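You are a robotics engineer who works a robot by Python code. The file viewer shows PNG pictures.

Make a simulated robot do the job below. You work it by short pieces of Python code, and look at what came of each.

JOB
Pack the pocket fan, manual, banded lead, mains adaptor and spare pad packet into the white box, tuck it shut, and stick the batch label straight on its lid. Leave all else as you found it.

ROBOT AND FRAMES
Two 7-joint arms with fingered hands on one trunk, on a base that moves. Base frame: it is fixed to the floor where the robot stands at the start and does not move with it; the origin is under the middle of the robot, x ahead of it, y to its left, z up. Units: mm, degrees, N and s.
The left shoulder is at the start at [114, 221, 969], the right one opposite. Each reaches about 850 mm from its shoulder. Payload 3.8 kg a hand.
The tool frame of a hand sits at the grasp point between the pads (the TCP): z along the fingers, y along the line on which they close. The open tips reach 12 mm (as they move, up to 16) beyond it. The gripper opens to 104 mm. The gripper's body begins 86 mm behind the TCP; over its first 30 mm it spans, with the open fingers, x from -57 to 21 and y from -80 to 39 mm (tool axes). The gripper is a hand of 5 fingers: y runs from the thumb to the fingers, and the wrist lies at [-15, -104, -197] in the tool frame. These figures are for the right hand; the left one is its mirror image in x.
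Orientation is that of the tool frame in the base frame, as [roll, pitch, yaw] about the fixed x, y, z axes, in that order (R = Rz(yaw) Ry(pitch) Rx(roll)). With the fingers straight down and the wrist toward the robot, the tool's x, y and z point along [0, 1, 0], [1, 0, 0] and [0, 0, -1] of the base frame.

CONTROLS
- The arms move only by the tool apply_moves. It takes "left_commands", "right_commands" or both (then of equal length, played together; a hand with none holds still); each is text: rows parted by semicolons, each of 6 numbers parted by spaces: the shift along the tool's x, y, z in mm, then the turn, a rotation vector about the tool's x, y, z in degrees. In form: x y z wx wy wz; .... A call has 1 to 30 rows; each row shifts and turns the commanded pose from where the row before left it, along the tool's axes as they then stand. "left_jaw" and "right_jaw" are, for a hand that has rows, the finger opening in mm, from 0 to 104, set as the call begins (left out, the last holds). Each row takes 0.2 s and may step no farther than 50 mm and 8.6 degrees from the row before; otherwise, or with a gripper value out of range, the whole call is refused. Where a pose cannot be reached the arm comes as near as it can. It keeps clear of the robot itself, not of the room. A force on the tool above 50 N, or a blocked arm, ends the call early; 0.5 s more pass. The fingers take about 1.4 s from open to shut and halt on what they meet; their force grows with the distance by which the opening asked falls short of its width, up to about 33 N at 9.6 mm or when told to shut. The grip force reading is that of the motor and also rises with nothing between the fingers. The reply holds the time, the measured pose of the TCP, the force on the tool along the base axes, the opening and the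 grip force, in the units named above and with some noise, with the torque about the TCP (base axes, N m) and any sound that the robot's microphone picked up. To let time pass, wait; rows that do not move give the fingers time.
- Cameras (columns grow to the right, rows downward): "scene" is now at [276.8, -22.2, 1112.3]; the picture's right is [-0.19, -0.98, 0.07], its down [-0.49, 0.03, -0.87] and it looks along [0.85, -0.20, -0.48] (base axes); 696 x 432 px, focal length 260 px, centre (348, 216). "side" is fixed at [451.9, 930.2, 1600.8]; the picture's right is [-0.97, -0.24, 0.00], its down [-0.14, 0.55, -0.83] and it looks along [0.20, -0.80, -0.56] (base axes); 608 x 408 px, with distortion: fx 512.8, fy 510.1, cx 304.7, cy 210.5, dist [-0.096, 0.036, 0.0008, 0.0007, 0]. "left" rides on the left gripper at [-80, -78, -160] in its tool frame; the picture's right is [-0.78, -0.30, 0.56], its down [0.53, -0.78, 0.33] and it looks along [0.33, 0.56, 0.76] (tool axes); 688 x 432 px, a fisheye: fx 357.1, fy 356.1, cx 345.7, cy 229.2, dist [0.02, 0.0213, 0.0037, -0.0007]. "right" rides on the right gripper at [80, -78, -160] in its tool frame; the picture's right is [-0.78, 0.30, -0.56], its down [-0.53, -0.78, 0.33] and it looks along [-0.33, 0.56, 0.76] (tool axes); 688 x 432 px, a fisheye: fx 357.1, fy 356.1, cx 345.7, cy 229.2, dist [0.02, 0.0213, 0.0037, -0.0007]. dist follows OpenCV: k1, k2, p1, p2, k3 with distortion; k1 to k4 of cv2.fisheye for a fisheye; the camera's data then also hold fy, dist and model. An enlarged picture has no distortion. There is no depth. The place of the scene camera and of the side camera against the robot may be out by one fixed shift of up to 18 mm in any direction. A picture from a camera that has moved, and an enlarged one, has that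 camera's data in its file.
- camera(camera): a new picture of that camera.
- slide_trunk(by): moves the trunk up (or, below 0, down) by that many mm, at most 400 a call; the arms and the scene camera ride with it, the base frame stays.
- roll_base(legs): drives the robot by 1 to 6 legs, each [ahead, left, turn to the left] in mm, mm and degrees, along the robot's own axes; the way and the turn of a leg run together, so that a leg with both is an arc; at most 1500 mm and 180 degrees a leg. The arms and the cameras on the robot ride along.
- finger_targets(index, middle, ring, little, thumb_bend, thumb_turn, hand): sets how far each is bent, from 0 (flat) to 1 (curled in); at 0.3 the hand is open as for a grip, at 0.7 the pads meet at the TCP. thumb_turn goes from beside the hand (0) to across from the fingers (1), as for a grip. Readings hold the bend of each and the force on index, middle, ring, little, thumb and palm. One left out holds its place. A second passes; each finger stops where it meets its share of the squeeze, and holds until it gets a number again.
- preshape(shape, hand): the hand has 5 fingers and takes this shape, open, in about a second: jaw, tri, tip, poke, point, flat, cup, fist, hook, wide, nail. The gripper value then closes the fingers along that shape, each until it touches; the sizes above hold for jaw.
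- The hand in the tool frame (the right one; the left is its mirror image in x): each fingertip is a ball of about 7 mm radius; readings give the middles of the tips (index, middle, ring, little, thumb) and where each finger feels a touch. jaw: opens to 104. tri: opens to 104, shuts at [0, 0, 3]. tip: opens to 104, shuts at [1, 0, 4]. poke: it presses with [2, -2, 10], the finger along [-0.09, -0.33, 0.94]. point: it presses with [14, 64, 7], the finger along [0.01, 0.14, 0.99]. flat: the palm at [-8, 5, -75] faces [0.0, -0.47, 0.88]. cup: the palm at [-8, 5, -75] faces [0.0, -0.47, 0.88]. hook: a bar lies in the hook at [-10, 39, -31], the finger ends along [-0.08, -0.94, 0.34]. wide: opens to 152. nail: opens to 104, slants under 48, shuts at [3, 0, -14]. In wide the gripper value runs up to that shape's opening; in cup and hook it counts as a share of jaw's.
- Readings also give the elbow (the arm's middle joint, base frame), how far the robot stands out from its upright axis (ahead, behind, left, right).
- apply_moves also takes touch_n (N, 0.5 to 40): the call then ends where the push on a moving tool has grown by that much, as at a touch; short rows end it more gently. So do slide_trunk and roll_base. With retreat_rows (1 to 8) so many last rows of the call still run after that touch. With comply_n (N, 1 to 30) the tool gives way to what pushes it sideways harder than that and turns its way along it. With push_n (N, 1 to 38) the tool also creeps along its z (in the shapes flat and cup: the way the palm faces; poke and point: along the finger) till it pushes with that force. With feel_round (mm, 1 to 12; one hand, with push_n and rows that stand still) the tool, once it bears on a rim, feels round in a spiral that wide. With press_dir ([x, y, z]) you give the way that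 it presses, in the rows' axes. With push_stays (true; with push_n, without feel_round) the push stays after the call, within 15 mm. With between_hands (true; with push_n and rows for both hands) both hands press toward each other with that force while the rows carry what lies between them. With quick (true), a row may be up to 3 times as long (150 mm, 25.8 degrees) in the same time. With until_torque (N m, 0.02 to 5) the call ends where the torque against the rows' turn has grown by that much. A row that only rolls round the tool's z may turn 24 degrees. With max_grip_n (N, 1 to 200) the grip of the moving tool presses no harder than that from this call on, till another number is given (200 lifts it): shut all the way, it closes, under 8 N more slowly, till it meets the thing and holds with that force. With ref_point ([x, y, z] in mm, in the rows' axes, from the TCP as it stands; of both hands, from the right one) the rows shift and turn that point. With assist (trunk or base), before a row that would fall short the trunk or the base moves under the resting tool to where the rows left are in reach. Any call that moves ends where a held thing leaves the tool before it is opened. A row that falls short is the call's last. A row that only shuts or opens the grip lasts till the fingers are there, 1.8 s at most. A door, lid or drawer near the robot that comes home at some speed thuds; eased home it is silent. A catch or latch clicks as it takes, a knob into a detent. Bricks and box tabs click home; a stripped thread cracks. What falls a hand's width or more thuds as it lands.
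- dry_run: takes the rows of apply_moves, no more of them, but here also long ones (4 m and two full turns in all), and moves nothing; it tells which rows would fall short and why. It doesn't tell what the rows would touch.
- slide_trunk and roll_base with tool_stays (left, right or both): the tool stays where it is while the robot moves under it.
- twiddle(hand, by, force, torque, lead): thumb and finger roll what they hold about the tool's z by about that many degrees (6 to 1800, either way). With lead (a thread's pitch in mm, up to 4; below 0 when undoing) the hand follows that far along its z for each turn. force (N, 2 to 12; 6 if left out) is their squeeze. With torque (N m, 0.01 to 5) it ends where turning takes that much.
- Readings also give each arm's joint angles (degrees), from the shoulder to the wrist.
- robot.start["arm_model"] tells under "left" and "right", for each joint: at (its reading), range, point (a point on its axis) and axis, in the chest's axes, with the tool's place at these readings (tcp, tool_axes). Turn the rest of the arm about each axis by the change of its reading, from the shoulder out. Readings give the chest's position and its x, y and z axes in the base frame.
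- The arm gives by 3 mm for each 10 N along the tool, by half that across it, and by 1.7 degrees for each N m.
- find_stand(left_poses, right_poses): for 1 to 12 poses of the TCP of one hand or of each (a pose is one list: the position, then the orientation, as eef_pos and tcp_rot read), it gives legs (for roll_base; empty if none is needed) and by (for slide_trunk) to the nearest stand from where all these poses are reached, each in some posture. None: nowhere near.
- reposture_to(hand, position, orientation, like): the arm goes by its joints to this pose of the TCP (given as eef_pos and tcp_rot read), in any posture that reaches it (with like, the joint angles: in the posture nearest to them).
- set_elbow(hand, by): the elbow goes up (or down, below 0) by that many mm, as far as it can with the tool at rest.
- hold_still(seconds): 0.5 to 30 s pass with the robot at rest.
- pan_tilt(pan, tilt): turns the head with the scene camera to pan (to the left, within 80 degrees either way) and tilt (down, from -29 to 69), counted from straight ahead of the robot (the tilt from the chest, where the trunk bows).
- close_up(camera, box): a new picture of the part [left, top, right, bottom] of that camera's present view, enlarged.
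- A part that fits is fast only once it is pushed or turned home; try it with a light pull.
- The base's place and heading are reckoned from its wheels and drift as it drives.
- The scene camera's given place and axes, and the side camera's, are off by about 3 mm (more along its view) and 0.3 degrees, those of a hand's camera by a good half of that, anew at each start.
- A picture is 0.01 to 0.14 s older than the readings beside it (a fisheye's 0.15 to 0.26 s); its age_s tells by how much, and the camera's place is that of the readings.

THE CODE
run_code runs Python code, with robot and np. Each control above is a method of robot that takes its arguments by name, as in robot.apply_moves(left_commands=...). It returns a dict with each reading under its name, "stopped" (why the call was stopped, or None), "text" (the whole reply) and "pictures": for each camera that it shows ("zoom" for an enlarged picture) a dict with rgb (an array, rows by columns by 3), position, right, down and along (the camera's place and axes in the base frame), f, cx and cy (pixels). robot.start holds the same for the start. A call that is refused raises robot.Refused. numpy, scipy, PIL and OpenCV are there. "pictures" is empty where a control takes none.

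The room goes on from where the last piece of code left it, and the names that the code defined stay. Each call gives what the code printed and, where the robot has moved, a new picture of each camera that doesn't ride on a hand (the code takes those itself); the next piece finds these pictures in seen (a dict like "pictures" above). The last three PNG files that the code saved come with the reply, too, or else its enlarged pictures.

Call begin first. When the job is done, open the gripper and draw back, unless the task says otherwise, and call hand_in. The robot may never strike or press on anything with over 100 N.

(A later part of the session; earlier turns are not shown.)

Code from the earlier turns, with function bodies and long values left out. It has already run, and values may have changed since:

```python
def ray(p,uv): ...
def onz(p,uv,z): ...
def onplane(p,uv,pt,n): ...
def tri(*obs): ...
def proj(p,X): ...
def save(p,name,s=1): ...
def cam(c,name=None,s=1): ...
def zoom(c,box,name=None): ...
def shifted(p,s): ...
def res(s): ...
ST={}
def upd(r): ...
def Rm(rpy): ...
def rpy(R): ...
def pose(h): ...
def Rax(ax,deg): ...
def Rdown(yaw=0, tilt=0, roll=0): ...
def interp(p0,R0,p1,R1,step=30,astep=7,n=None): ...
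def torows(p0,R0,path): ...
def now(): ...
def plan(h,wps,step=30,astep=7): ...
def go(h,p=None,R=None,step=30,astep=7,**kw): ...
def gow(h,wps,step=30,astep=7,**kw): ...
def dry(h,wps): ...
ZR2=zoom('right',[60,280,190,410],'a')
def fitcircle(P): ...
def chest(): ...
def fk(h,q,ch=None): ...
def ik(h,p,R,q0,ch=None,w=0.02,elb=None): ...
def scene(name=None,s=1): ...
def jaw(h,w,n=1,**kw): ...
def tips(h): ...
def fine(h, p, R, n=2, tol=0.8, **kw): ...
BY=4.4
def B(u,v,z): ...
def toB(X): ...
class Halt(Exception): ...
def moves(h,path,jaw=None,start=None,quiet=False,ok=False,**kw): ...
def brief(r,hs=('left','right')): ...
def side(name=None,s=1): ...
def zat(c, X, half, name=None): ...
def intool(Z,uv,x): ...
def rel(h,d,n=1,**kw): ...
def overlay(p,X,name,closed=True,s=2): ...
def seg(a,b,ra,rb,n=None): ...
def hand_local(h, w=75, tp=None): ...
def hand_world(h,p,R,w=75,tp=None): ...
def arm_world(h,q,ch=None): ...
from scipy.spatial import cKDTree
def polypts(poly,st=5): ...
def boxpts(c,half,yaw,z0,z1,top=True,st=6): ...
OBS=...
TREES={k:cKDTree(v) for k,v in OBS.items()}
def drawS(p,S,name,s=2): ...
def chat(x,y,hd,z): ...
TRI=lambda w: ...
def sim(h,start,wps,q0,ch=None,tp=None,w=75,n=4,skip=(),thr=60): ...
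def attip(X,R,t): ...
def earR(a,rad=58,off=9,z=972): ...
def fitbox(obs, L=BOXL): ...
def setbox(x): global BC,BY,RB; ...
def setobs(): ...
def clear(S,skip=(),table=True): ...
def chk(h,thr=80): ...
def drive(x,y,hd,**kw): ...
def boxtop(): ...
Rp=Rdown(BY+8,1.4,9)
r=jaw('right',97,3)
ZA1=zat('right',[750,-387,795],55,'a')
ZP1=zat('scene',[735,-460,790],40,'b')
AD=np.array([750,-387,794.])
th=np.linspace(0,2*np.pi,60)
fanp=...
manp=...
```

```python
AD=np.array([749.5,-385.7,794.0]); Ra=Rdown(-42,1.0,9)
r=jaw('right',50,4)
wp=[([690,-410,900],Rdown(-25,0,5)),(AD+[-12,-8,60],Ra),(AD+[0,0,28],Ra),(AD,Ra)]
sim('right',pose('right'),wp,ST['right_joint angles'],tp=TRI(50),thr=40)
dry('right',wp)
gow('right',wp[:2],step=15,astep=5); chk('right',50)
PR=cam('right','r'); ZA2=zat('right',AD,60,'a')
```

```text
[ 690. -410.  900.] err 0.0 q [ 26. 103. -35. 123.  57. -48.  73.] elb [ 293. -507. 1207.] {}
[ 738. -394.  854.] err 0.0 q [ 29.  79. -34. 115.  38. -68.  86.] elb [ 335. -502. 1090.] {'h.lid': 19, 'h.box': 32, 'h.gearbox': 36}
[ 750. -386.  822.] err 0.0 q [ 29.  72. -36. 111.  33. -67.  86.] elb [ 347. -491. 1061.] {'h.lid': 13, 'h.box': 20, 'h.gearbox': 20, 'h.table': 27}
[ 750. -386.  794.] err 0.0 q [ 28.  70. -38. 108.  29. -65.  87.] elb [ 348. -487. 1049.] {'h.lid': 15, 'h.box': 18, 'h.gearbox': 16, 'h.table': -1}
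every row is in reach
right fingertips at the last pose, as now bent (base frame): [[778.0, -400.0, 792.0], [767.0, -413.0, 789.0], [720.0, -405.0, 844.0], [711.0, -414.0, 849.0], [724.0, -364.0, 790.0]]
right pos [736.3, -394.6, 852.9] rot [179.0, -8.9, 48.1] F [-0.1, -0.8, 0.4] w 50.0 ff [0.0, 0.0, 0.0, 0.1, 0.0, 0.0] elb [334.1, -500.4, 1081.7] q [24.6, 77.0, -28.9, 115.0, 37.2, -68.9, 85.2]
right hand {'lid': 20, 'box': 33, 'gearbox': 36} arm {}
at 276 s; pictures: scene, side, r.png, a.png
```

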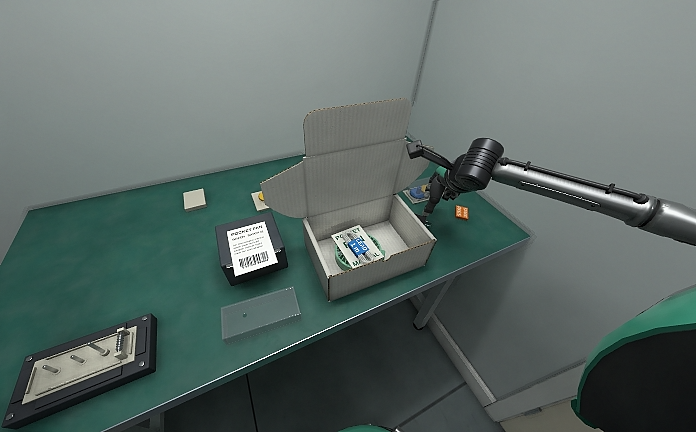

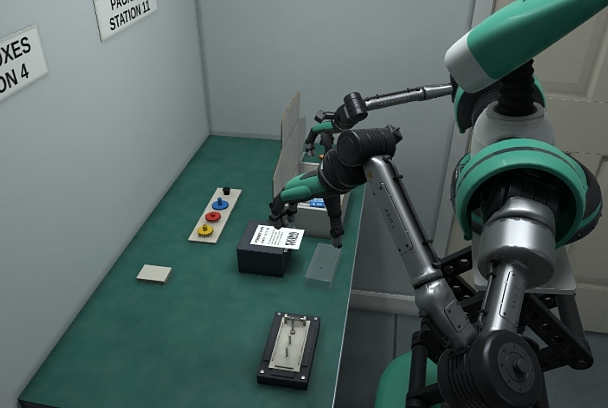

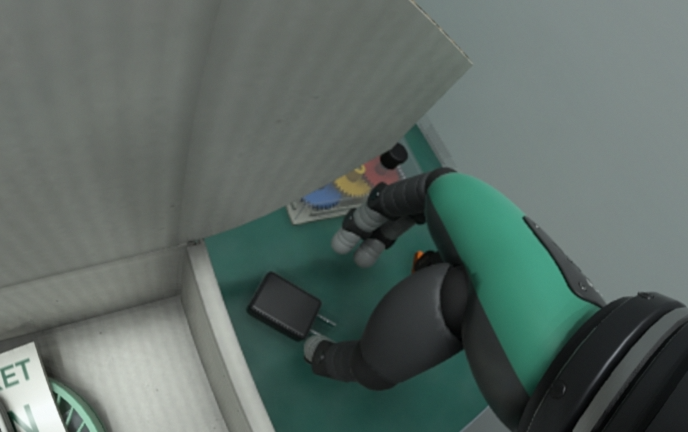

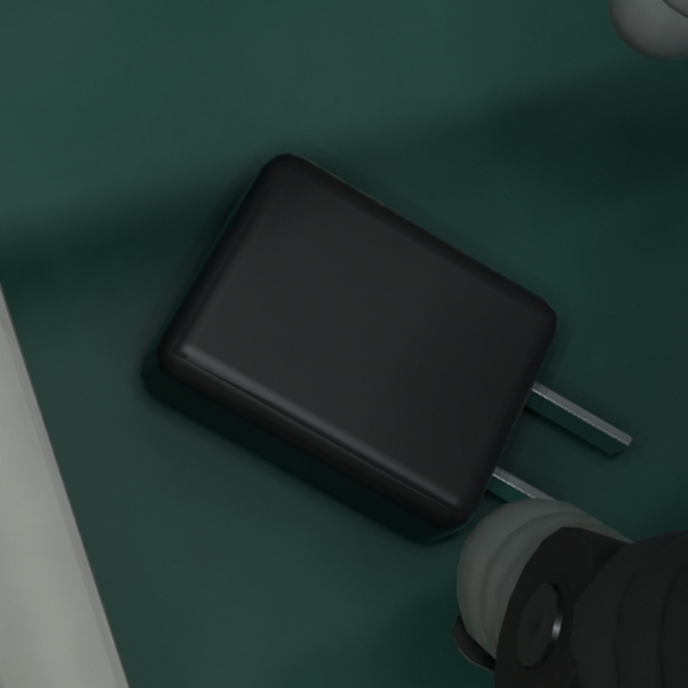

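```python
P=np.array([onz(ZA2,uv,795) for uv in [(158,362),(282,148),(562,312),(458,532)]]); print(P.mean(0),[round(np.linalg.norm(P[i]-P[i-1]),1) for i in range(4)])
AD=np.r_[(P.mean(0)[:2]+[749.5,-385.7])/2,794.3]
go('right',AD+[0,0,28],Ra,step=8,touch_n=2.5); now()
r=go('right',AD,Ra,step=3,touch_n=2.5,ok=True); now(); print(ST['right_eef_pos'],AD,tips('right'))
r=jaw('right',18,8,max_grip_n=8); brief(r,'right')
rel('right',[-3,-3,24],6); r=now(); print(r['right_finger forces'],r['right_gripper_width'])
PR=cam('right','r')
```

```text
[ 747.91 -385.6   795.  ] [np.float64(42.7), np.float64(32.0), np.float64(43.5), np.float64(32.4)]
right pos [749.1, -383.3, 824.3] rot [179.0, -8.9, 48.1] F [0.6, -0.2, 0.1] w 50.0 ff [0.0, 0.0, 0.0, 0.1, 0.1, 0.0] elb [344.7, -489.9, 1052.6] q [25.7, 70.5, -31.5, 111.0, 31.9, -68.9, 84.2]
right pos [749.7, -387.0, 793.6] rot [178.8, -8.9, 48.1] F [1.2, 0.6, 2.0] w 50.2 ff [0.0, 1.3, 0.0, 0.1, 0.4, 0.0] elb [344.5, -483.6, 1037.0] q [23.8, 68.2, -32.9, 107.9, 28.3, -65.6, 85.1]
[749.5, -386.9, 793.6] [ 748.7  -385.65  794.3 ] [[ 779.63 -401.2   791.91]
 [ 767.9  -413.5   789.85]
 [ 720.82 -406.02  845.19]
 [ 712.17 -414.91  848.1 ]
 [ 725.21 -364.36  790.05]]
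right pos [749.5, -387.3, 793.7] rot [178.9, -9.3, 48.0] F [-0.4, -0.7, 2.7] w 28.8 ff [4.5, 5.0, 0.0, 0.0, 8.2, 0.0] elb [342.5, -485.8, 1041.8] q [23.4, 68.5, -32.7, 108.1, 28.3, -65.2, 85.4]
right pos [745.0, -388.9, 817.3] rot [178.9, -9.3, 48.0] F [0.5, -0.9, -0.6] w 28.4 ff [4.4, 3.0, 0.1, 0.0, 7.5, 0.1] elb [335.1, -491.5, 1054.2] q [23.5, 71.5, -30.8, 110.9, 31.5, -66.7, 85.2]
[4.5, 3.0, 0.0, 0.0, 7.6, 0.0] 28.4
at 286 s; pictures: scene, side, r.png
```

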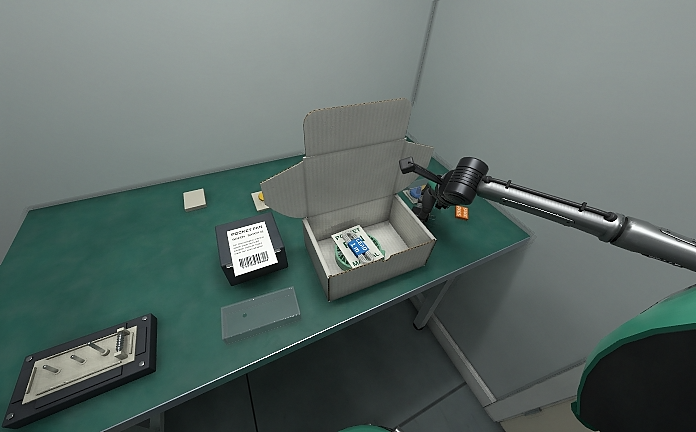

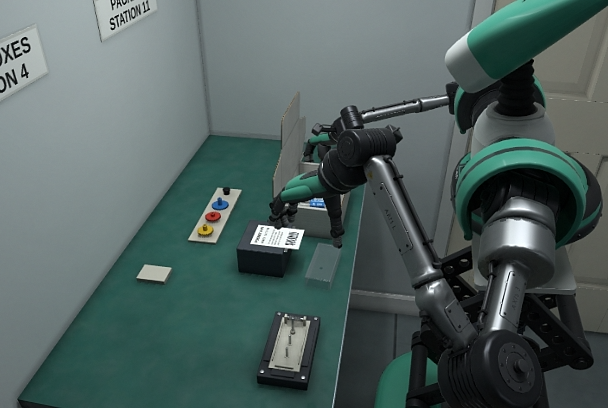

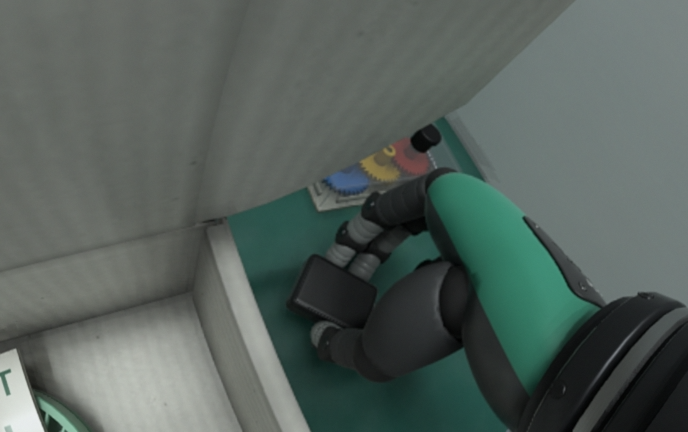

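```python
for z in (800,810):
  best=[]
  for u in (5,15,25):
   for v in (-52,-57,-62):
    for yaw in (40,50,60,75):
      for roll in (-12,-6,0):
        for tilt in (-4,0,5):
          c=clear(hand_world('right',B(u,v,z),Rdown(BY+yaw,tilt,roll),tp=TRI(38)),skip=('disp','gearbox','plate','cover','jig'),table=False)
          best.append((min(c['lid'],c['box'],c['in']),u,v,yaw,roll,tilt,c['lid'],c['box'],c['in']))
  best.sort(reverse=True); print(z,best[:8])
gow('right',[([735,-395,855],Ra),([690,-400,910],Rdown(-25,0,5)),([660,-340,930],Rdown(20,0,0))],step=15,astep=6); chk('right',40)
```

```text
800 [(2, 25, -62, 40, -6, 5, 8, 5, 2), (1, 25, -62, 40, -6, 0, 2, 1, 1), (0, 25, -57, 40, 0, 5, 2, 1, 0), (0, 25, -62, 40, 0, 5, 2, 0, 3), (0, 25, -62, 40, -12, 5, 13, 8, 0), (-1, 25, -62, 40, -12, 0, 8, 5, -1), (-1, 15, -62, 40, 0, 5, 12, 0, -1), (-2, 25, -57, 40, -6, 5, 8, 5, -2)]
810 [(4, 25, -62, 40, -6, 5, 8, 5, 4), (3, 25, -62, 40, -12, 5, 11, 8, 3), (3, 25, -62, 40, -12, 0, 8, 5, 3), (2, 25, -62, 40, -12, -4, 3, 2, 2), (1, 25, -62, 40, -6, 0, 2, 1, 3), (0, 25, -57, 40, 0, 5, 2, 1, 0), (0, 25, -57, 40, -6, 5, 8, 5, 0), (0, 25, -57, 40, -6, 0, 2, 1, 0)]
right pos [661.0, -341.0, 931.2] rot [-179.8, 0.0, 109.8] F [0.8, -0.1, -1.1] w 28.5 ff [4.8, 3.3, 0.0, 0.0, 8.1, 0.0] elb [282.5, -498.0, 1253.4] q [24.8, 112.7, -31.6, 126.5, 93.8, -30.4, 10.4]
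right hand {} arm {}
at 290 s; pictures: scene, side
```

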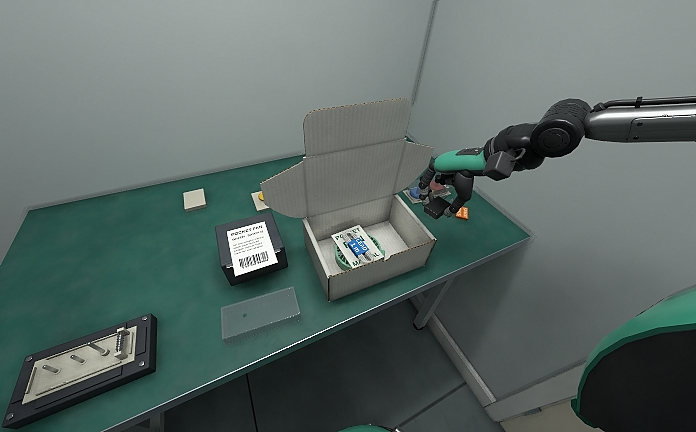

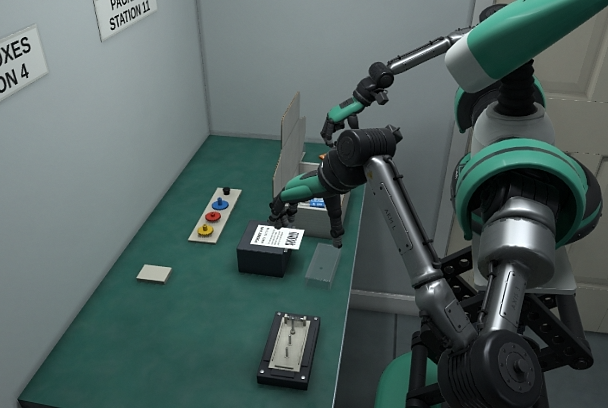

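```python
Rp=Rdown(BY+42,5,-5)
go('right',B(15,-58,915),Rp,step=15,astep=6); now(); fine('right',B(25,-60,890),Rp,n=2,step=8)
PR=cam('right'); overlay(PR,boxtop(),'l')
r=go('right',B(26,-60,830),Rp,step=6,touch_n=2,ok=True); print(toB(ST['right_eef_pos']))
if not r['stopped']:
    r=go('right',B(26,-60,796),Rp,step=2,touch_n=2,ok=True)
r=now(); print(toB(ST['right_eef_pos']),r['right_mean force'],r['right_finger forces'])
PR=cam('right','r'); zat('scene',B(0,-30,830),45,'a');
```

```text
right pos [711.2, -273.4, 914.1] rot [175.0, 5.1, 134.8] F [0.4, 0.4, 0.5] w 28.5 ff [4.8, 3.4, 0.0, 0.1, 8.1, 0.1] elb [327.0, -503.1, 1098.9] q [23.2, 80.1, -19.3, 118.3, 86.2, -49.5, -17.2]
right at [720.8, -274.3, 890.3] [174.6, 4.8, 134.6] F [0.1, -0.4, 0.1]
right pos [724.7, -273.0, 830.3] rot [174.9, 5.6, 134.6] F [-0.2, -0.3, -0.5] w 27.4 ff [4.7, 3.5, 0.1, 0.0, 8.4, 0.0] elb [335.9, -490.0, 1050.8] q [20.8, 70.4, -25.6, 110.9, 77.4, -44.6, -22.0]
[ 28.26 -59.66 830.3 ]
right pos [722.1, -273.2, 800.6] rot [175.1, 5.0, 134.7] F [-0.3, -0.7, 0.2] w 28.1 ff [5.4, 3.0, 0.0, 0.0, 8.6, 0.0] elb [335.2, -485.8, 1037.0] q [19.5, 68.3, -27.2, 108.5, 76.3, -42.7, -24.0]
  >> stopped in row 17 (right hand): the force on the tool changed by as much as was asked; the commanded pose now lies on the row's line, as far along as the tool got
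[ 25.67 -59.54 800.7 ] [-0.44, 0.01, 0.26] [4.8, 3.2, 0.0, 0.0, 8.2, 0.0]
at 301 s; pictures: scene, side, l.png, r.png, a.png
```

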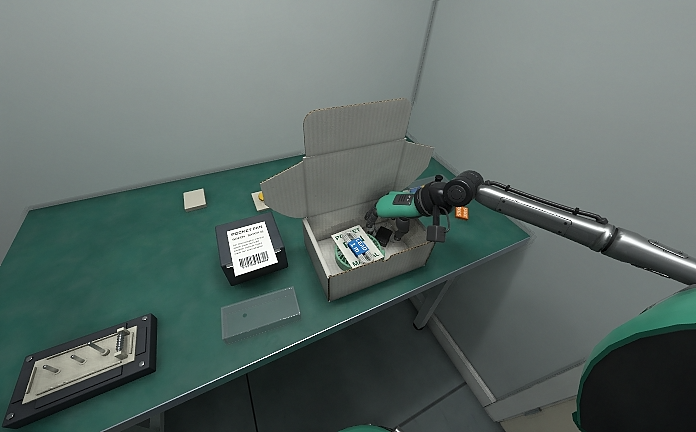

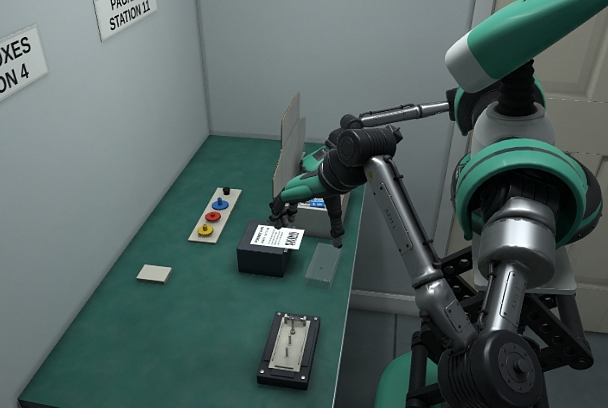

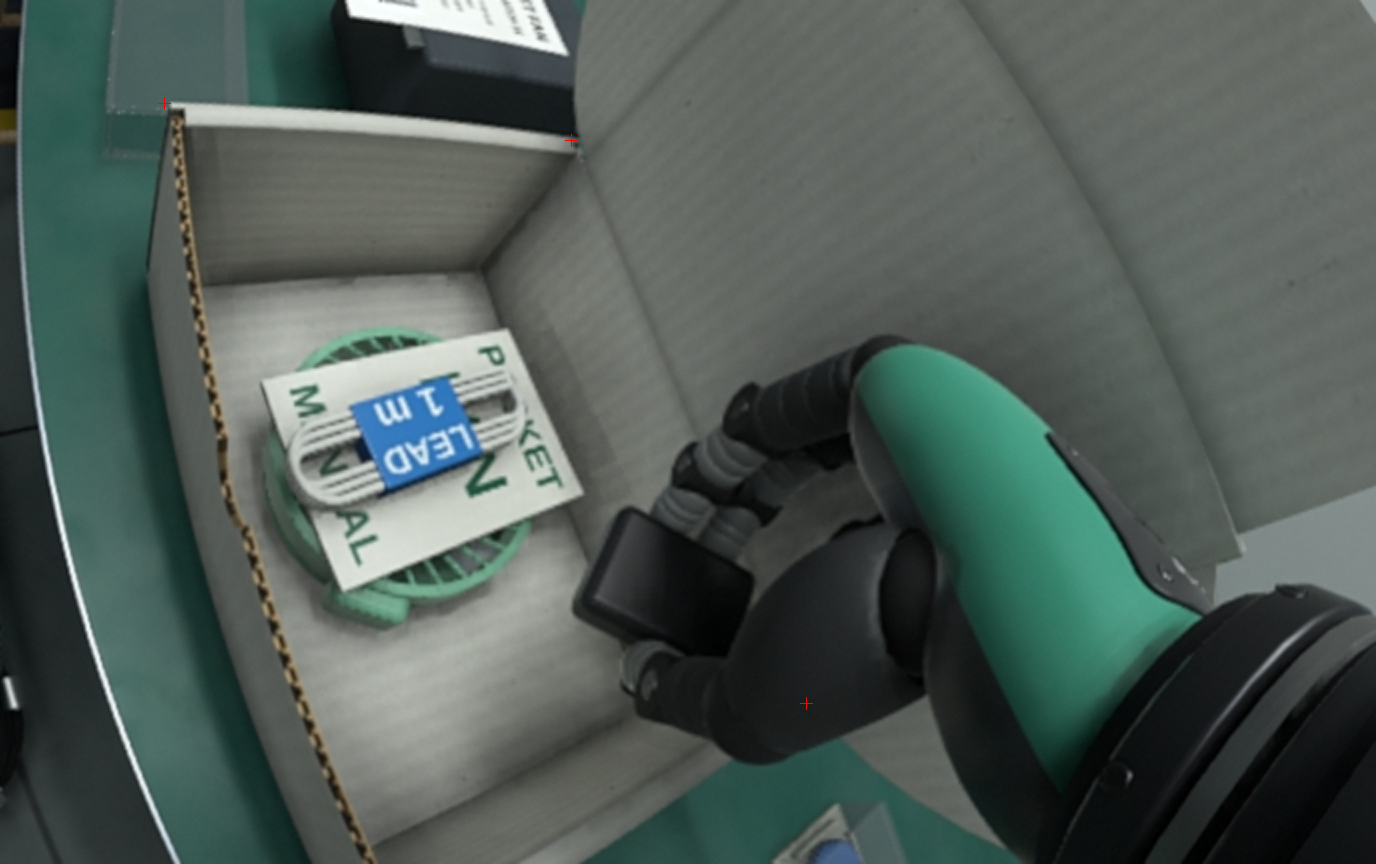

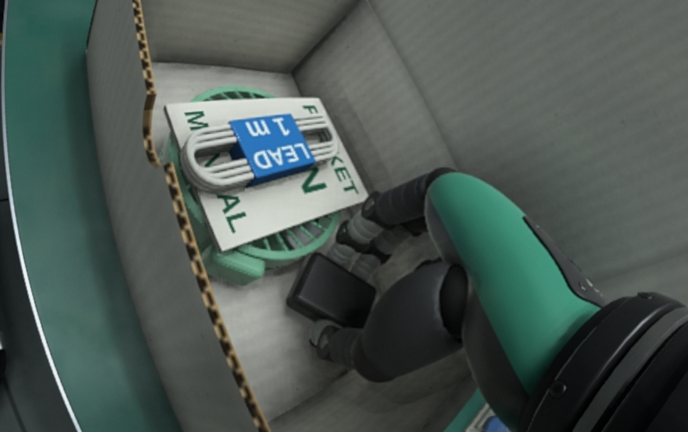

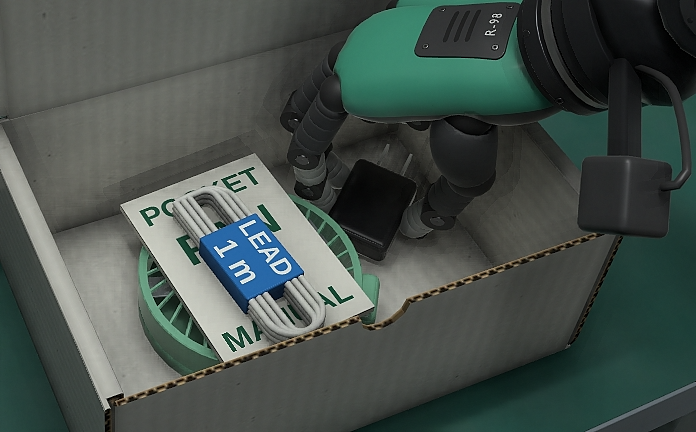

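```python
r=jaw('right',39,3); brief(r,'right')
go('right',B(25,-60,850),Rp,step=6,touch_n=2.5)
gow('right',[(B(22,-60,895),Rp),(B(-10,-70,930),Rp)],step=15)
PRin=cam('right','l')
gow('right',[([660,-400,930],Rdown(10,0,0)),([690,-510,880],Rdown(-10,0,0))],step=25); chk('right',60)
PR=cam('right','r'); ZP2=zat('right',[731,-520,792],55,'a')
```

```text
right pos [722.3, -273.2, 800.5] rot [175.1, 5.0, 134.7] F [-0.1, 0.0, -0.4] w 37.7 ff [0.1, 0.1, 0.0, 0.1, 0.0, 0.0] elb [335.2, -485.8, 1037.0] q [19.4, 68.3, -27.2, 108.5, 76.2, -42.6, -24.0]
right pos [720.7, -273.0, 851.3] rot [175.1, 5.1, 134.7] F [-0.2, -0.5, 0.4] w 37.7 ff [0.0, 0.0, 0.0, 0.0, 0.0, 0.0] elb [338.4, -495.5, 1062.3] q [21.1, 72.7, -23.8, 113.0, 79.6, -46.3, -20.7]
right pos [688.4, -285.8, 928.0] rot [174.9, 4.8, 134.4] F [-0.1, -0.6, -0.7] w 37.7 ff [0.0, 0.0, 0.0, 0.1, 0.1, 0.1] elb [309.9, -510.7, 1181.9] q [16.9, 97.0, -18.4, 122.1, 99.9, -36.8, -20.3]
right pos [689.6, -509.1, 879.2] rot [-180.0, -0.2, 79.8] F [1.0, -0.7, -0.2] w 37.7 ff [0.0, 0.0, 0.1, 0.0, 0.0, 0.0] elb [325.6, -478.4, 1280.6] q [1.3, 120.2, -30.4, 105.9, 91.1, -14.3, 32.7]
right hand {} arm {}
at 310 s; pictures: scene, side, l.png, r.png, a.png
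```

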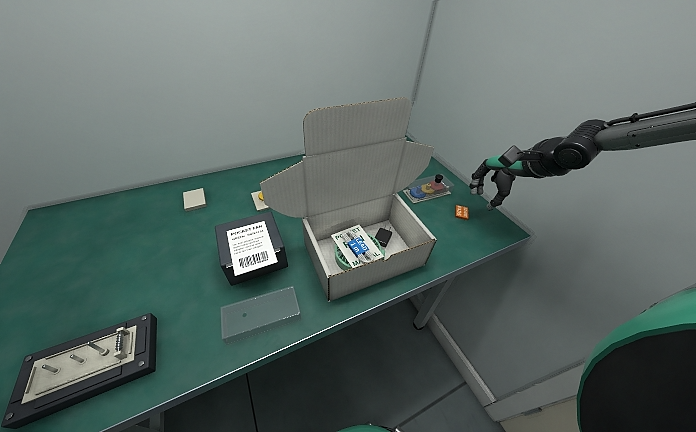

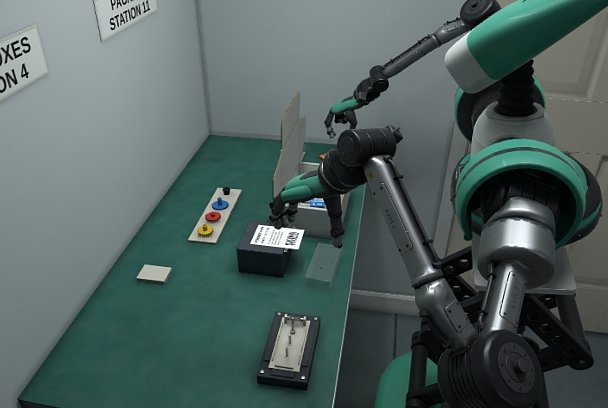

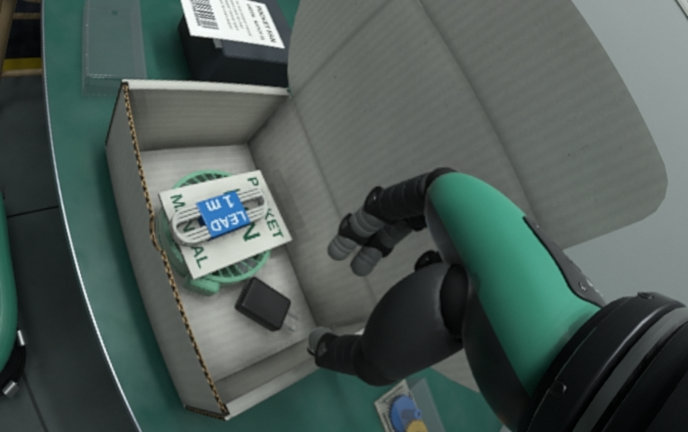

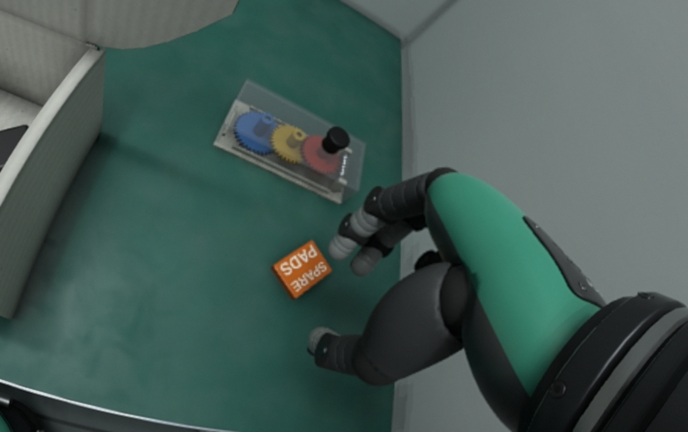

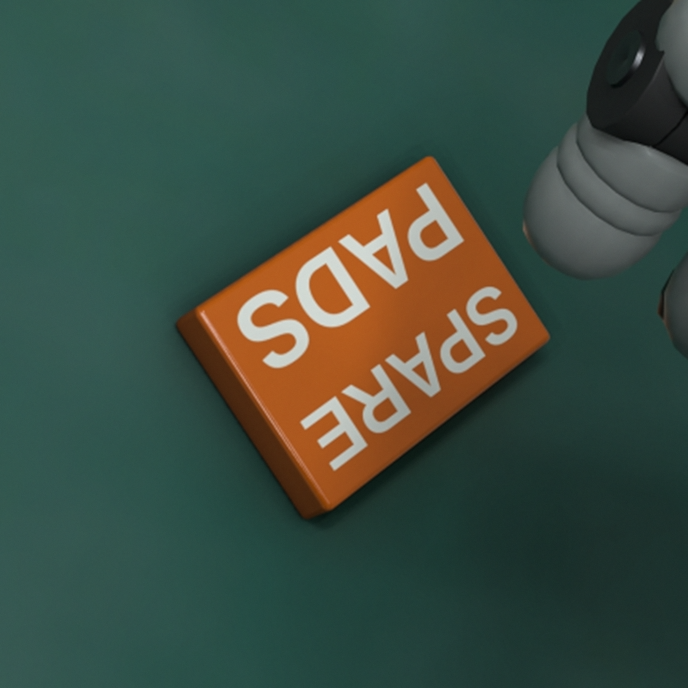

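```python
for a,b in [((195,309),(416,210)),((431,155),(417,154)),((552,338),(483,166)),((331,510),(484,226))]: print(tri((ZP2,a),(ZP1,b)))
for z in (790,792,794):
    P=np.array([onz(ZP2,uv,z) for uv in [(195,309),(431,155),(552,338),(331,510)]]); print(z,P.mean(0),[round(np.linalg.norm(P[i]-P[i-1]),1) for i in range(4)],np.degrees(np.arctan2(*(P[1]+P[2]-P[3]-P[0])[[1,0]])))
X=onz(ZP2,(195,309),792); print(proj(ZP2,[X-[0,0,t] for t in (8,9,10,12)]))
print('adaptor in box',[toB(onz(PRin,uv,799)) for uv in [(256,277),(292,301),(277,331),(238,308)]],toB(onz(PRin,(297,320),793)),toB(onz(PRin,(291,330),793)))
print('nub',[toB(onz(PRin,uv,808)) for uv in [(190,285),(218,288)]])
```

```text
(array([ 729.64, -498.54,  786.72]), [1.5, 1.5])
(array([ 765.45, -527.35,  784.72]), [1.5, 1.5])
(array([ 742.81, -549.17,  790.5 ]), [1.3, 1.3])
(array([ 709.2 , -523.14,  788.02]), [1.0, 1.0])
790 [ 734.35 -524.03  790.  ] [np.float64(31.3), np.float64(43.8), np.float64(31.2), np.float64(43.6)] -38.54976350452545
792 [ 733.49 -523.17  792.  ] [np.float64(31.1), np.float64(43.5), np.float64(31.0), np.float64(43.3)] -38.549763504525565
794 [ 732.63 -522.31  794.  ] [np.float64(30.8), np.float64(43.1), np.float64(30.7), np.float64(42.9)] -38.549763504525465
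[[170.77 324.61]
 [167.8  326.5 ]
 [164.85 328.38]
 [158.99 332.11]]
adaptor in box [array([ 24.41, -34.94, 799.  ]), array([ 51.21, -66.44, 799.  ]), array([ 24.06, -86.15, 799.  ]), array([ -3.2 , -55.31, 799.  ])] [ 52.46 -84.92 793.  ] [ 41.96 -91.12 793.  ]
nub [array([-40.1 , -26.51, 808.  ]), array([-18.19, -35.14, 808.  ])]
at 310 s; pictures: none, as the robot has not moved
```

```python
PD=np.array([734.5,-524.2,789.5])
Rk=Rdown(-38.5,0,0)
go('right',PD+[-5,5,75],Rk,step=15,astep=6); chk('right',50)
r=upd(robot.preshape(shape='nail',hand='right'))
for w in (54,48,42,36):
    r=jaw('right',w,5); print(w,r['right_gripper_width'],r['right_fingertips'],r['right_bend'])
r=jaw('right',44,3)
zat('scene',pose('right')[0],30,'a'); cam('right','r');
```

```text
right pos [729.4, -520.5, 866.1] rot [-180.0, 0.0, 51.5] F [0.9, 0.1, 0.5] w 37.7 ff [0.0, 0.0, 0.1, 0.1, 0.0, 0.0] elb [360.2, -483.9, 1247.1] q [-17.2, 114.4, -6.2, 101.0, 62.8, -38.2, 81.4]
right hand {'lid': 42} arm {}
54 54.2 [[-0.2, 33.7, -8.4], [-9.7, -4.0, -47.0], [-25.4, -6.8, -54.8], [-36.1, -7.9, -61.8], [0.2, -35.0, -10.1]] [0.55, 0.93, 0.95, 0.96, 0.38, 1.0]
48 48.0 [[0.9, 30.5, -14.3], [-9.7, -4.0, -47.0], [-25.4, -6.8, -54.8], [-36.1, -7.9, -61.8], [0.5, -32.1, -13.9]] [0.6, 0.93, 0.95, 0.96, 0.38, 1.0]
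42 41.9 [[1.5, 28.7, -13.9], [-9.7, -4.0, -47.0], [-25.4, -6.8, -54.8], [-37.2, -9.4, -61.3], [1.2, -29.1, -15.0]] [0.63, 0.93, 0.95, 0.96, 0.41, 1.0]
36 35.8 [[1.4, 25.4, -14.3], [-9.7, -4.0, -47.0], [-25.4, -6.8, -54.8], [-36.3, -8.5, -62.0], [2.3, -26.1, -14.8]] [0.67, 0.93, 0.95, 0.96, 0.46, 1.0]
at 320 s; pictures: scene, side, a.png, r.png
```

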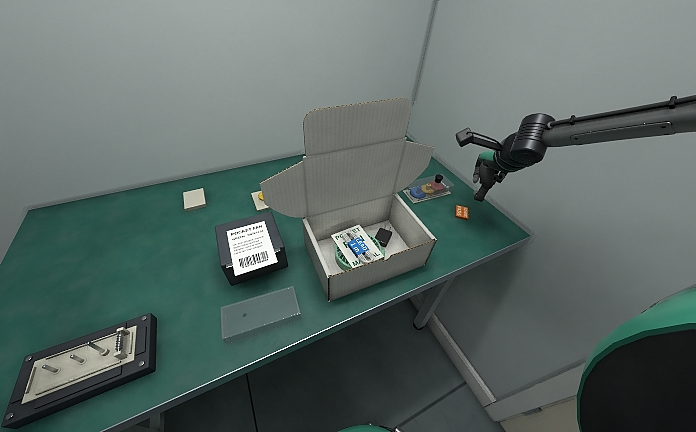

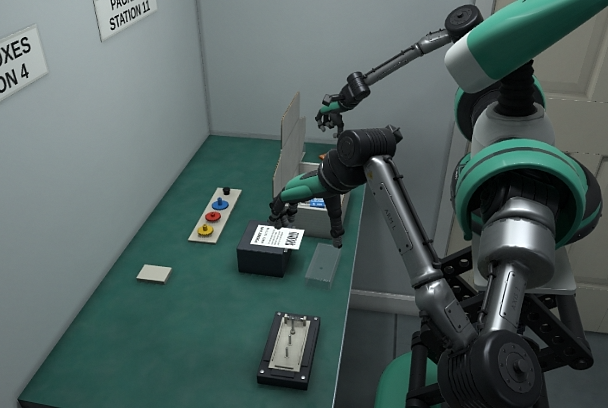

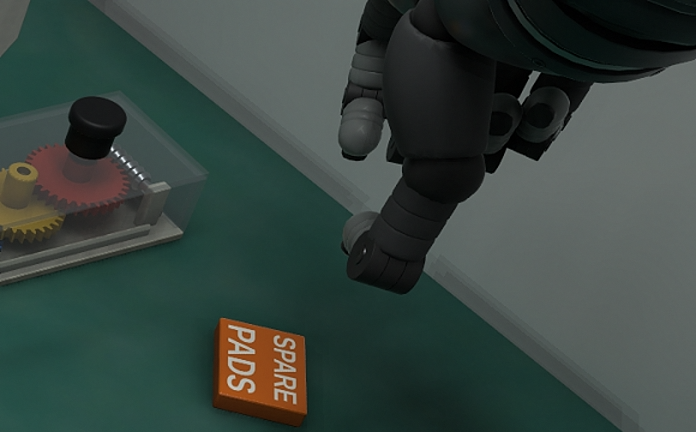

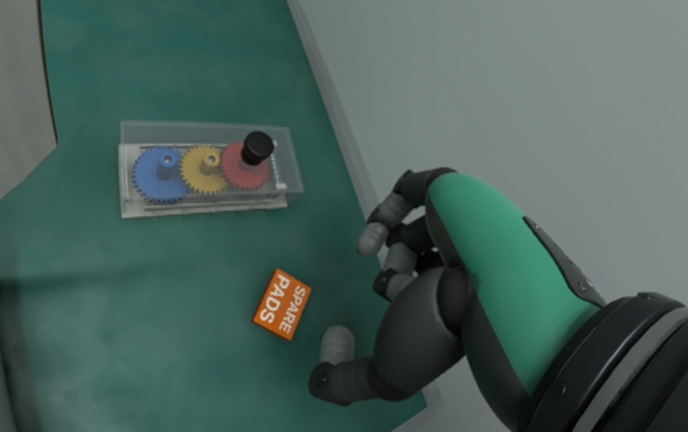

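```python
r=jaw('right',49,4); TPn=np.array(r['right_fingertips']); print(TPn)
mid=(TPn[0]+TPn[4])/2
ph=attip([PD[0],PD[1],803],Rk,mid)
go('right',ph+[0,0,20],Rk,step=10); go('right',ph,Rk,step=5,touch_n=2.5); r=now(); print(tips('right'),(tips('right')[0]+tips('right')[4])/2); chk('right',40)
Zp=zat('right',PD+[0,0,5],75); overlay(Zp,np.vstack([tips('right')[[0,4]],[PD]]),'a',s=1)
```

```text
[[  0.3  31.8 -14.3]
 [ -9.7  -4.  -47. ]
 [-25.4  -6.8 -54.8]
 [-36.3  -8.5 -62. ]
 [  1.1 -32.2 -13.7]]
right pos [731.7, -526.7, 808.1] rot [-179.9, 0.1, 51.7] F [1.6, -0.6, 0.4] w 48.7 ff [0.1, 0.0, 0.0, 0.0, 0.0, 0.1] elb [385.0, -487.2, 1216.0] q [-35.5, 112.7, 4.7, 95.2, 54.8, -34.2, 88.2]
right pos [734.5, -523.2, 788.8] rot [-179.9, 0.0, 51.1] F [0.0, 0.8, 0.2] w 48.7 ff [0.0, 0.0, 0.0, 0.0, 0.1, 0.1] elb [398.8, -483.1, 1206.1] q [-42.8, 114.0, 9.0, 93.3, 52.0, -33.1, 93.0]
[[ 759.46 -543.05  803.04]
 [ 725.36 -528.39  835.81]
 [ 713.33 -538.86  843.61]
 [ 705.17 -546.28  850.81]
 [ 710.15 -502.24  802.56]] [ 734.8  -522.64  802.8 ]
right hand {'lid': 27, 'gearbox': 24, 'table': 12} arm {}
at 325 s; pictures: scene, side, a.png
```

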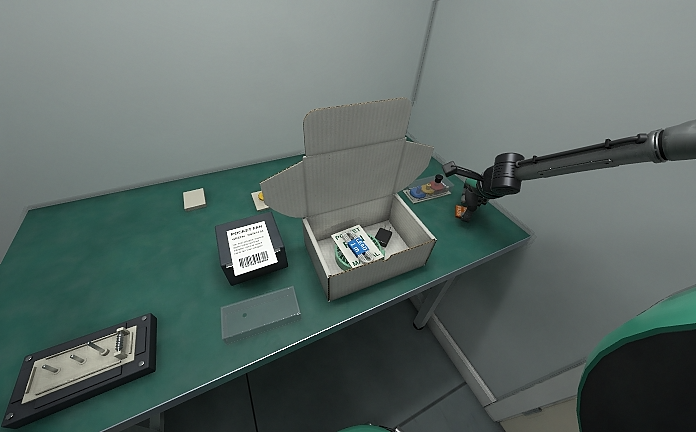

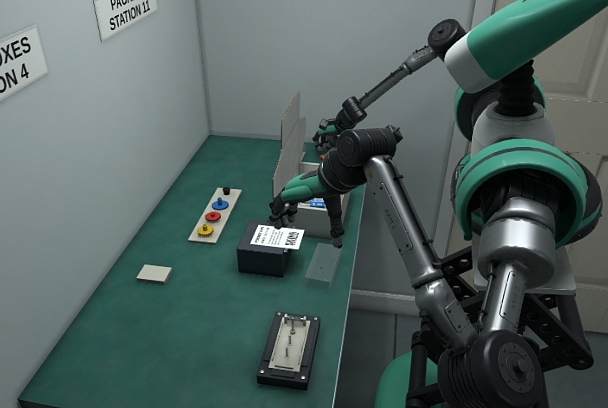

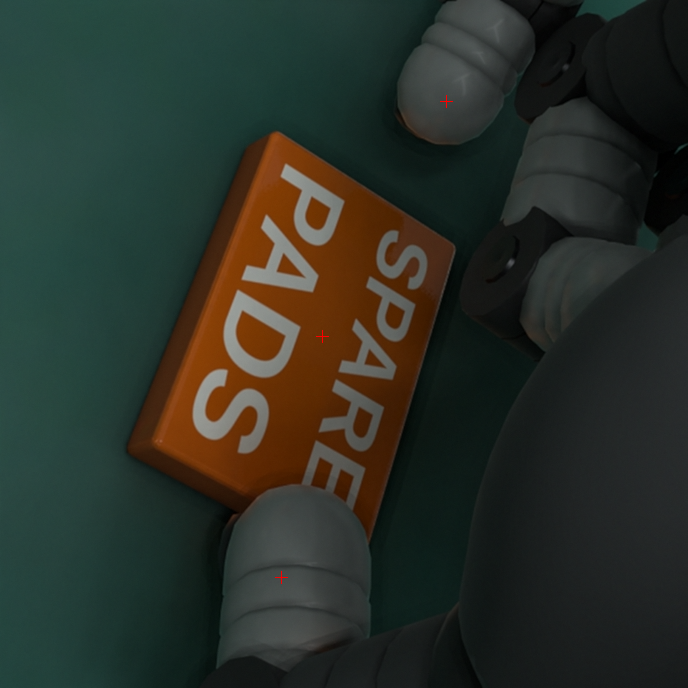

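```python
r=rel('right',[-0.3,-1.4,-16],12,touch_n=2.5,ok=True); r=now(); print(tips('right')[[0,4]],r['right_mean force'],r['right_finger forces'])
Zp=zat('right',PD+[0,0,5],75,'a'); zat('scene',PD,18,'b');
```

```text
right pos [735.7, -525.6, 774.2] rot [-179.9, 0.0, 51.1] F [-1.1, 0.4, 1.8] w 48.7 ff [0.3, 0.0, 0.0, 0.0, 0.8, 0.0] elb [406.3, -481.2, 1199.3] q [-47.4, 114.8, 11.2, 91.3, 50.2, -31.6, 95.5]
[[ 760.96 -545.35  788.54]
 [ 711.65 -504.54  788.06]] [-0.08, 0.68, 0.6] [0.0, 0.0, 0.1, 0.0, 0.2, 0.1]
at 328 s; pictures: scene, side, a.png, b.png
```

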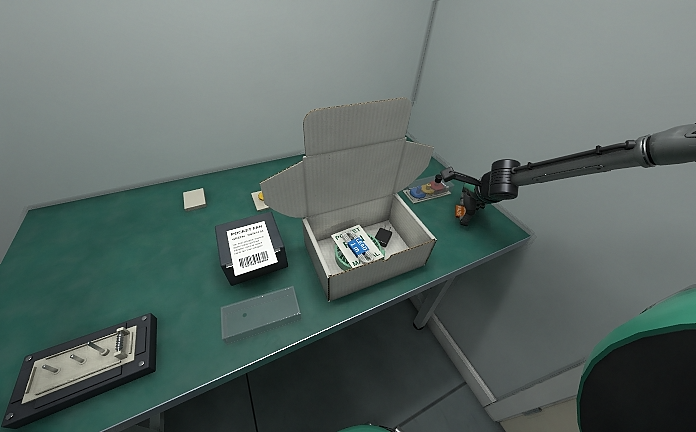

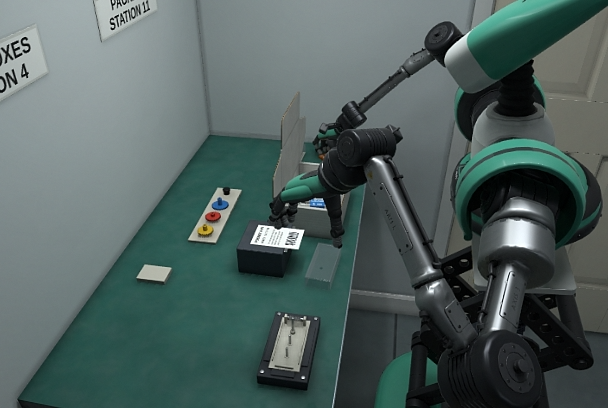

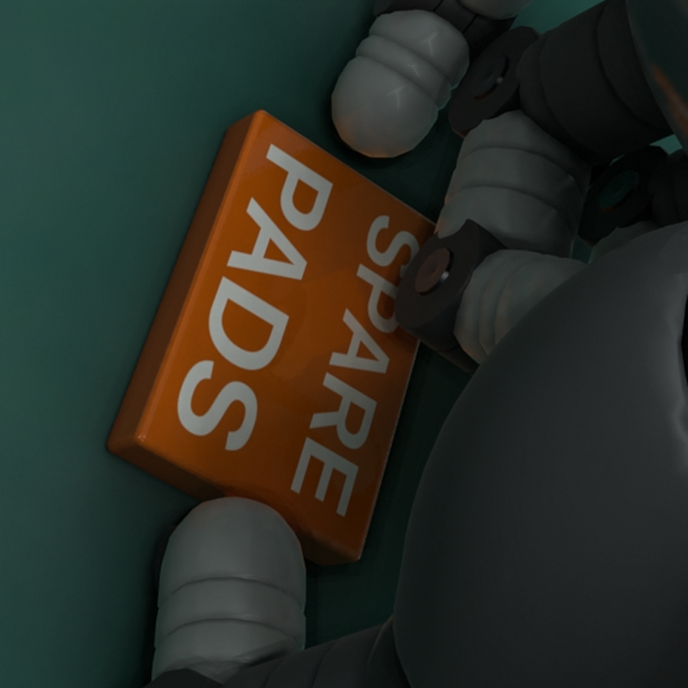

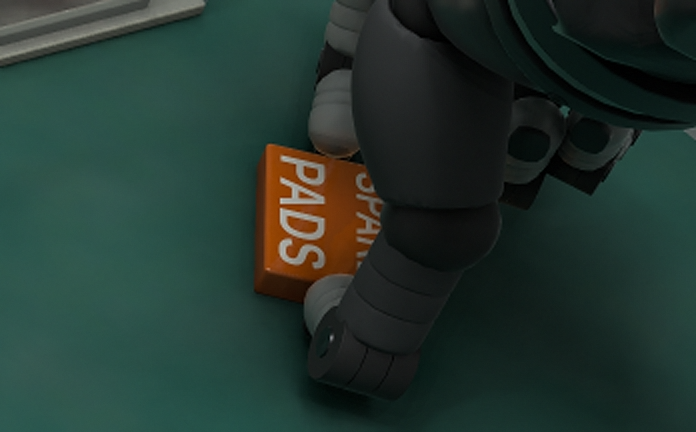

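```python
r=jaw('right',0,4,max_grip_n=5,push_n=2); brief(r,'right'); print(tips('right')[[0,4]])
rel('right',[0,0,24],4); r=now(); print(r['right_finger forces'],r['right_gripper_width'],r['right_fingertips'])
Zp=zat('right',pose('right')[0]+[0,0,14],85,'a'); zat('scene',pose('right')[0],22,'b');
```

```text
right pos [735.9, -525.0, 774.2] rot [180.0, 0.0, 51.1] F [0.2, -0.1, 1.6] w 41.0 ff [5.9, 0.0, 0.1, 0.0, 4.3, 0.0] elb [405.5, -480.7, 1196.6] q [-47.9, 114.8, 11.5, 91.2, 49.8, -31.5, 95.8]
[[ 757.77 -541.37  787.8 ]
 [ 714.77 -506.92  789.2 ]]
right pos [735.2, -524.6, 795.4] rot [-179.9, 0.0, 51.1] F [-0.7, 0.1, 0.0] w 41.0 ff [4.0, 0.0, 0.0, 0.0, 3.8, 0.0] elb [395.2, -484.3, 1205.4] q [-40.9, 113.5, 8.3, 93.5, 53.3, -33.5, 90.9]
[4.0, 0.1, 0.0, 0.1, 3.9, 0.0] 41.0 [[1.0, 27.3, -13.6], [-8.9, -2.3, -57.5], [-25.2, -5.6, -62.7], [-36.6, -5.9, -68.8], [0.8, -27.8, -15.0]]
at 332 s; pictures: scene, side, a.png, b.png
```

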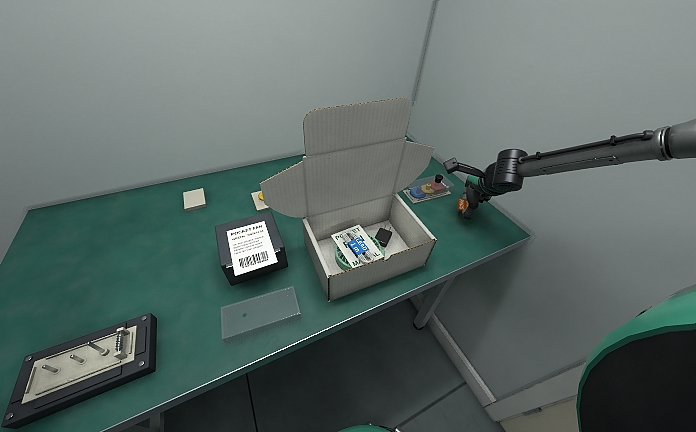

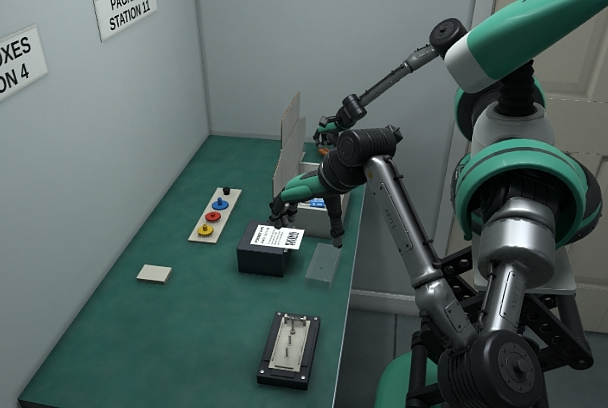

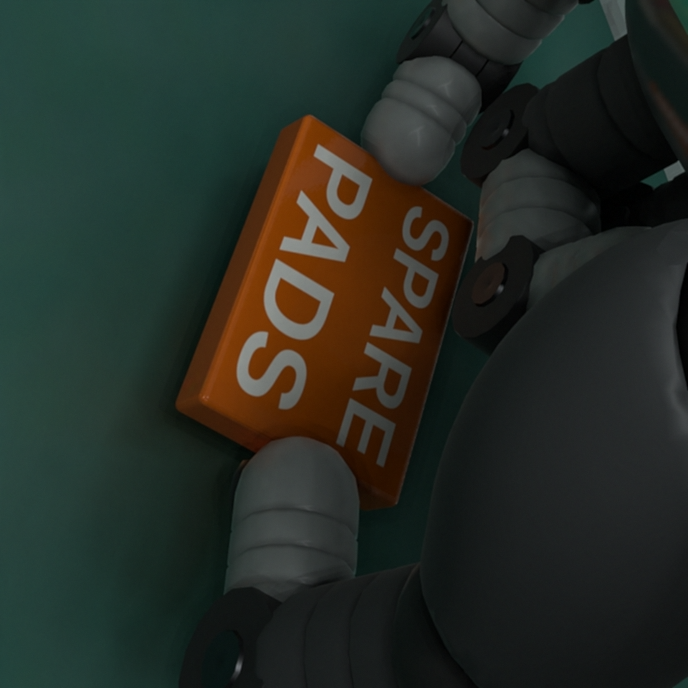

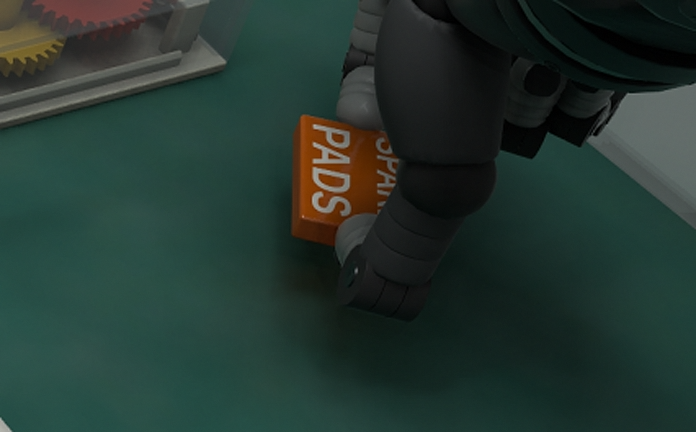

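```python
print('band',[toB(onz(PRin,uv,832)) for uv in [(196,201),(237,191),(250,223),(210,237)]])
print('manual',[toB(onz(PRin,uv,817)) for uv in [(159,191),(260,170),(291,239),(195,278)]])
Rp=Rdown(BY+7,0,0)
gow('right',[([720,-520,860],Rk),([680,-460,900],Rdown(-15,0,0)),([660,-330,915],Rp),(B(0,-12,900),Rp)],step=18,astep=5); chk('right',40)
PR=cam('right','r')
```

```text
band [array([-23.51,  31.44, 832.  ]), array([ 15.41,  34.93, 832.  ]), array([ 17.1 ,   5.44, 832.  ]), array([-21.45,   0.99, 832.  ])]
manual [array([-45.41,  50.54, 817.  ]), array([ 57.22,  59.42, 817.  ]), array([ 62.97, -13.06, 817.  ]), array([-37.72, -23.7 , 817.  ])]
right pos [693.3, -226.2, 900.4] rot [179.8, 0.0, 99.6] F [0.2, -0.6, -0.3] w 41.0 ff [3.9, 0.1, 0.1, 0.0, 3.7, 0.0] elb [402.6, -458.7, 1276.7] q [-24.3, 123.9, 14.6, 130.4, 54.5, -35.2, 75.6]
right hand {'lid': 20} arm {}
at 337 s; pictures: scene, side, r.png
```

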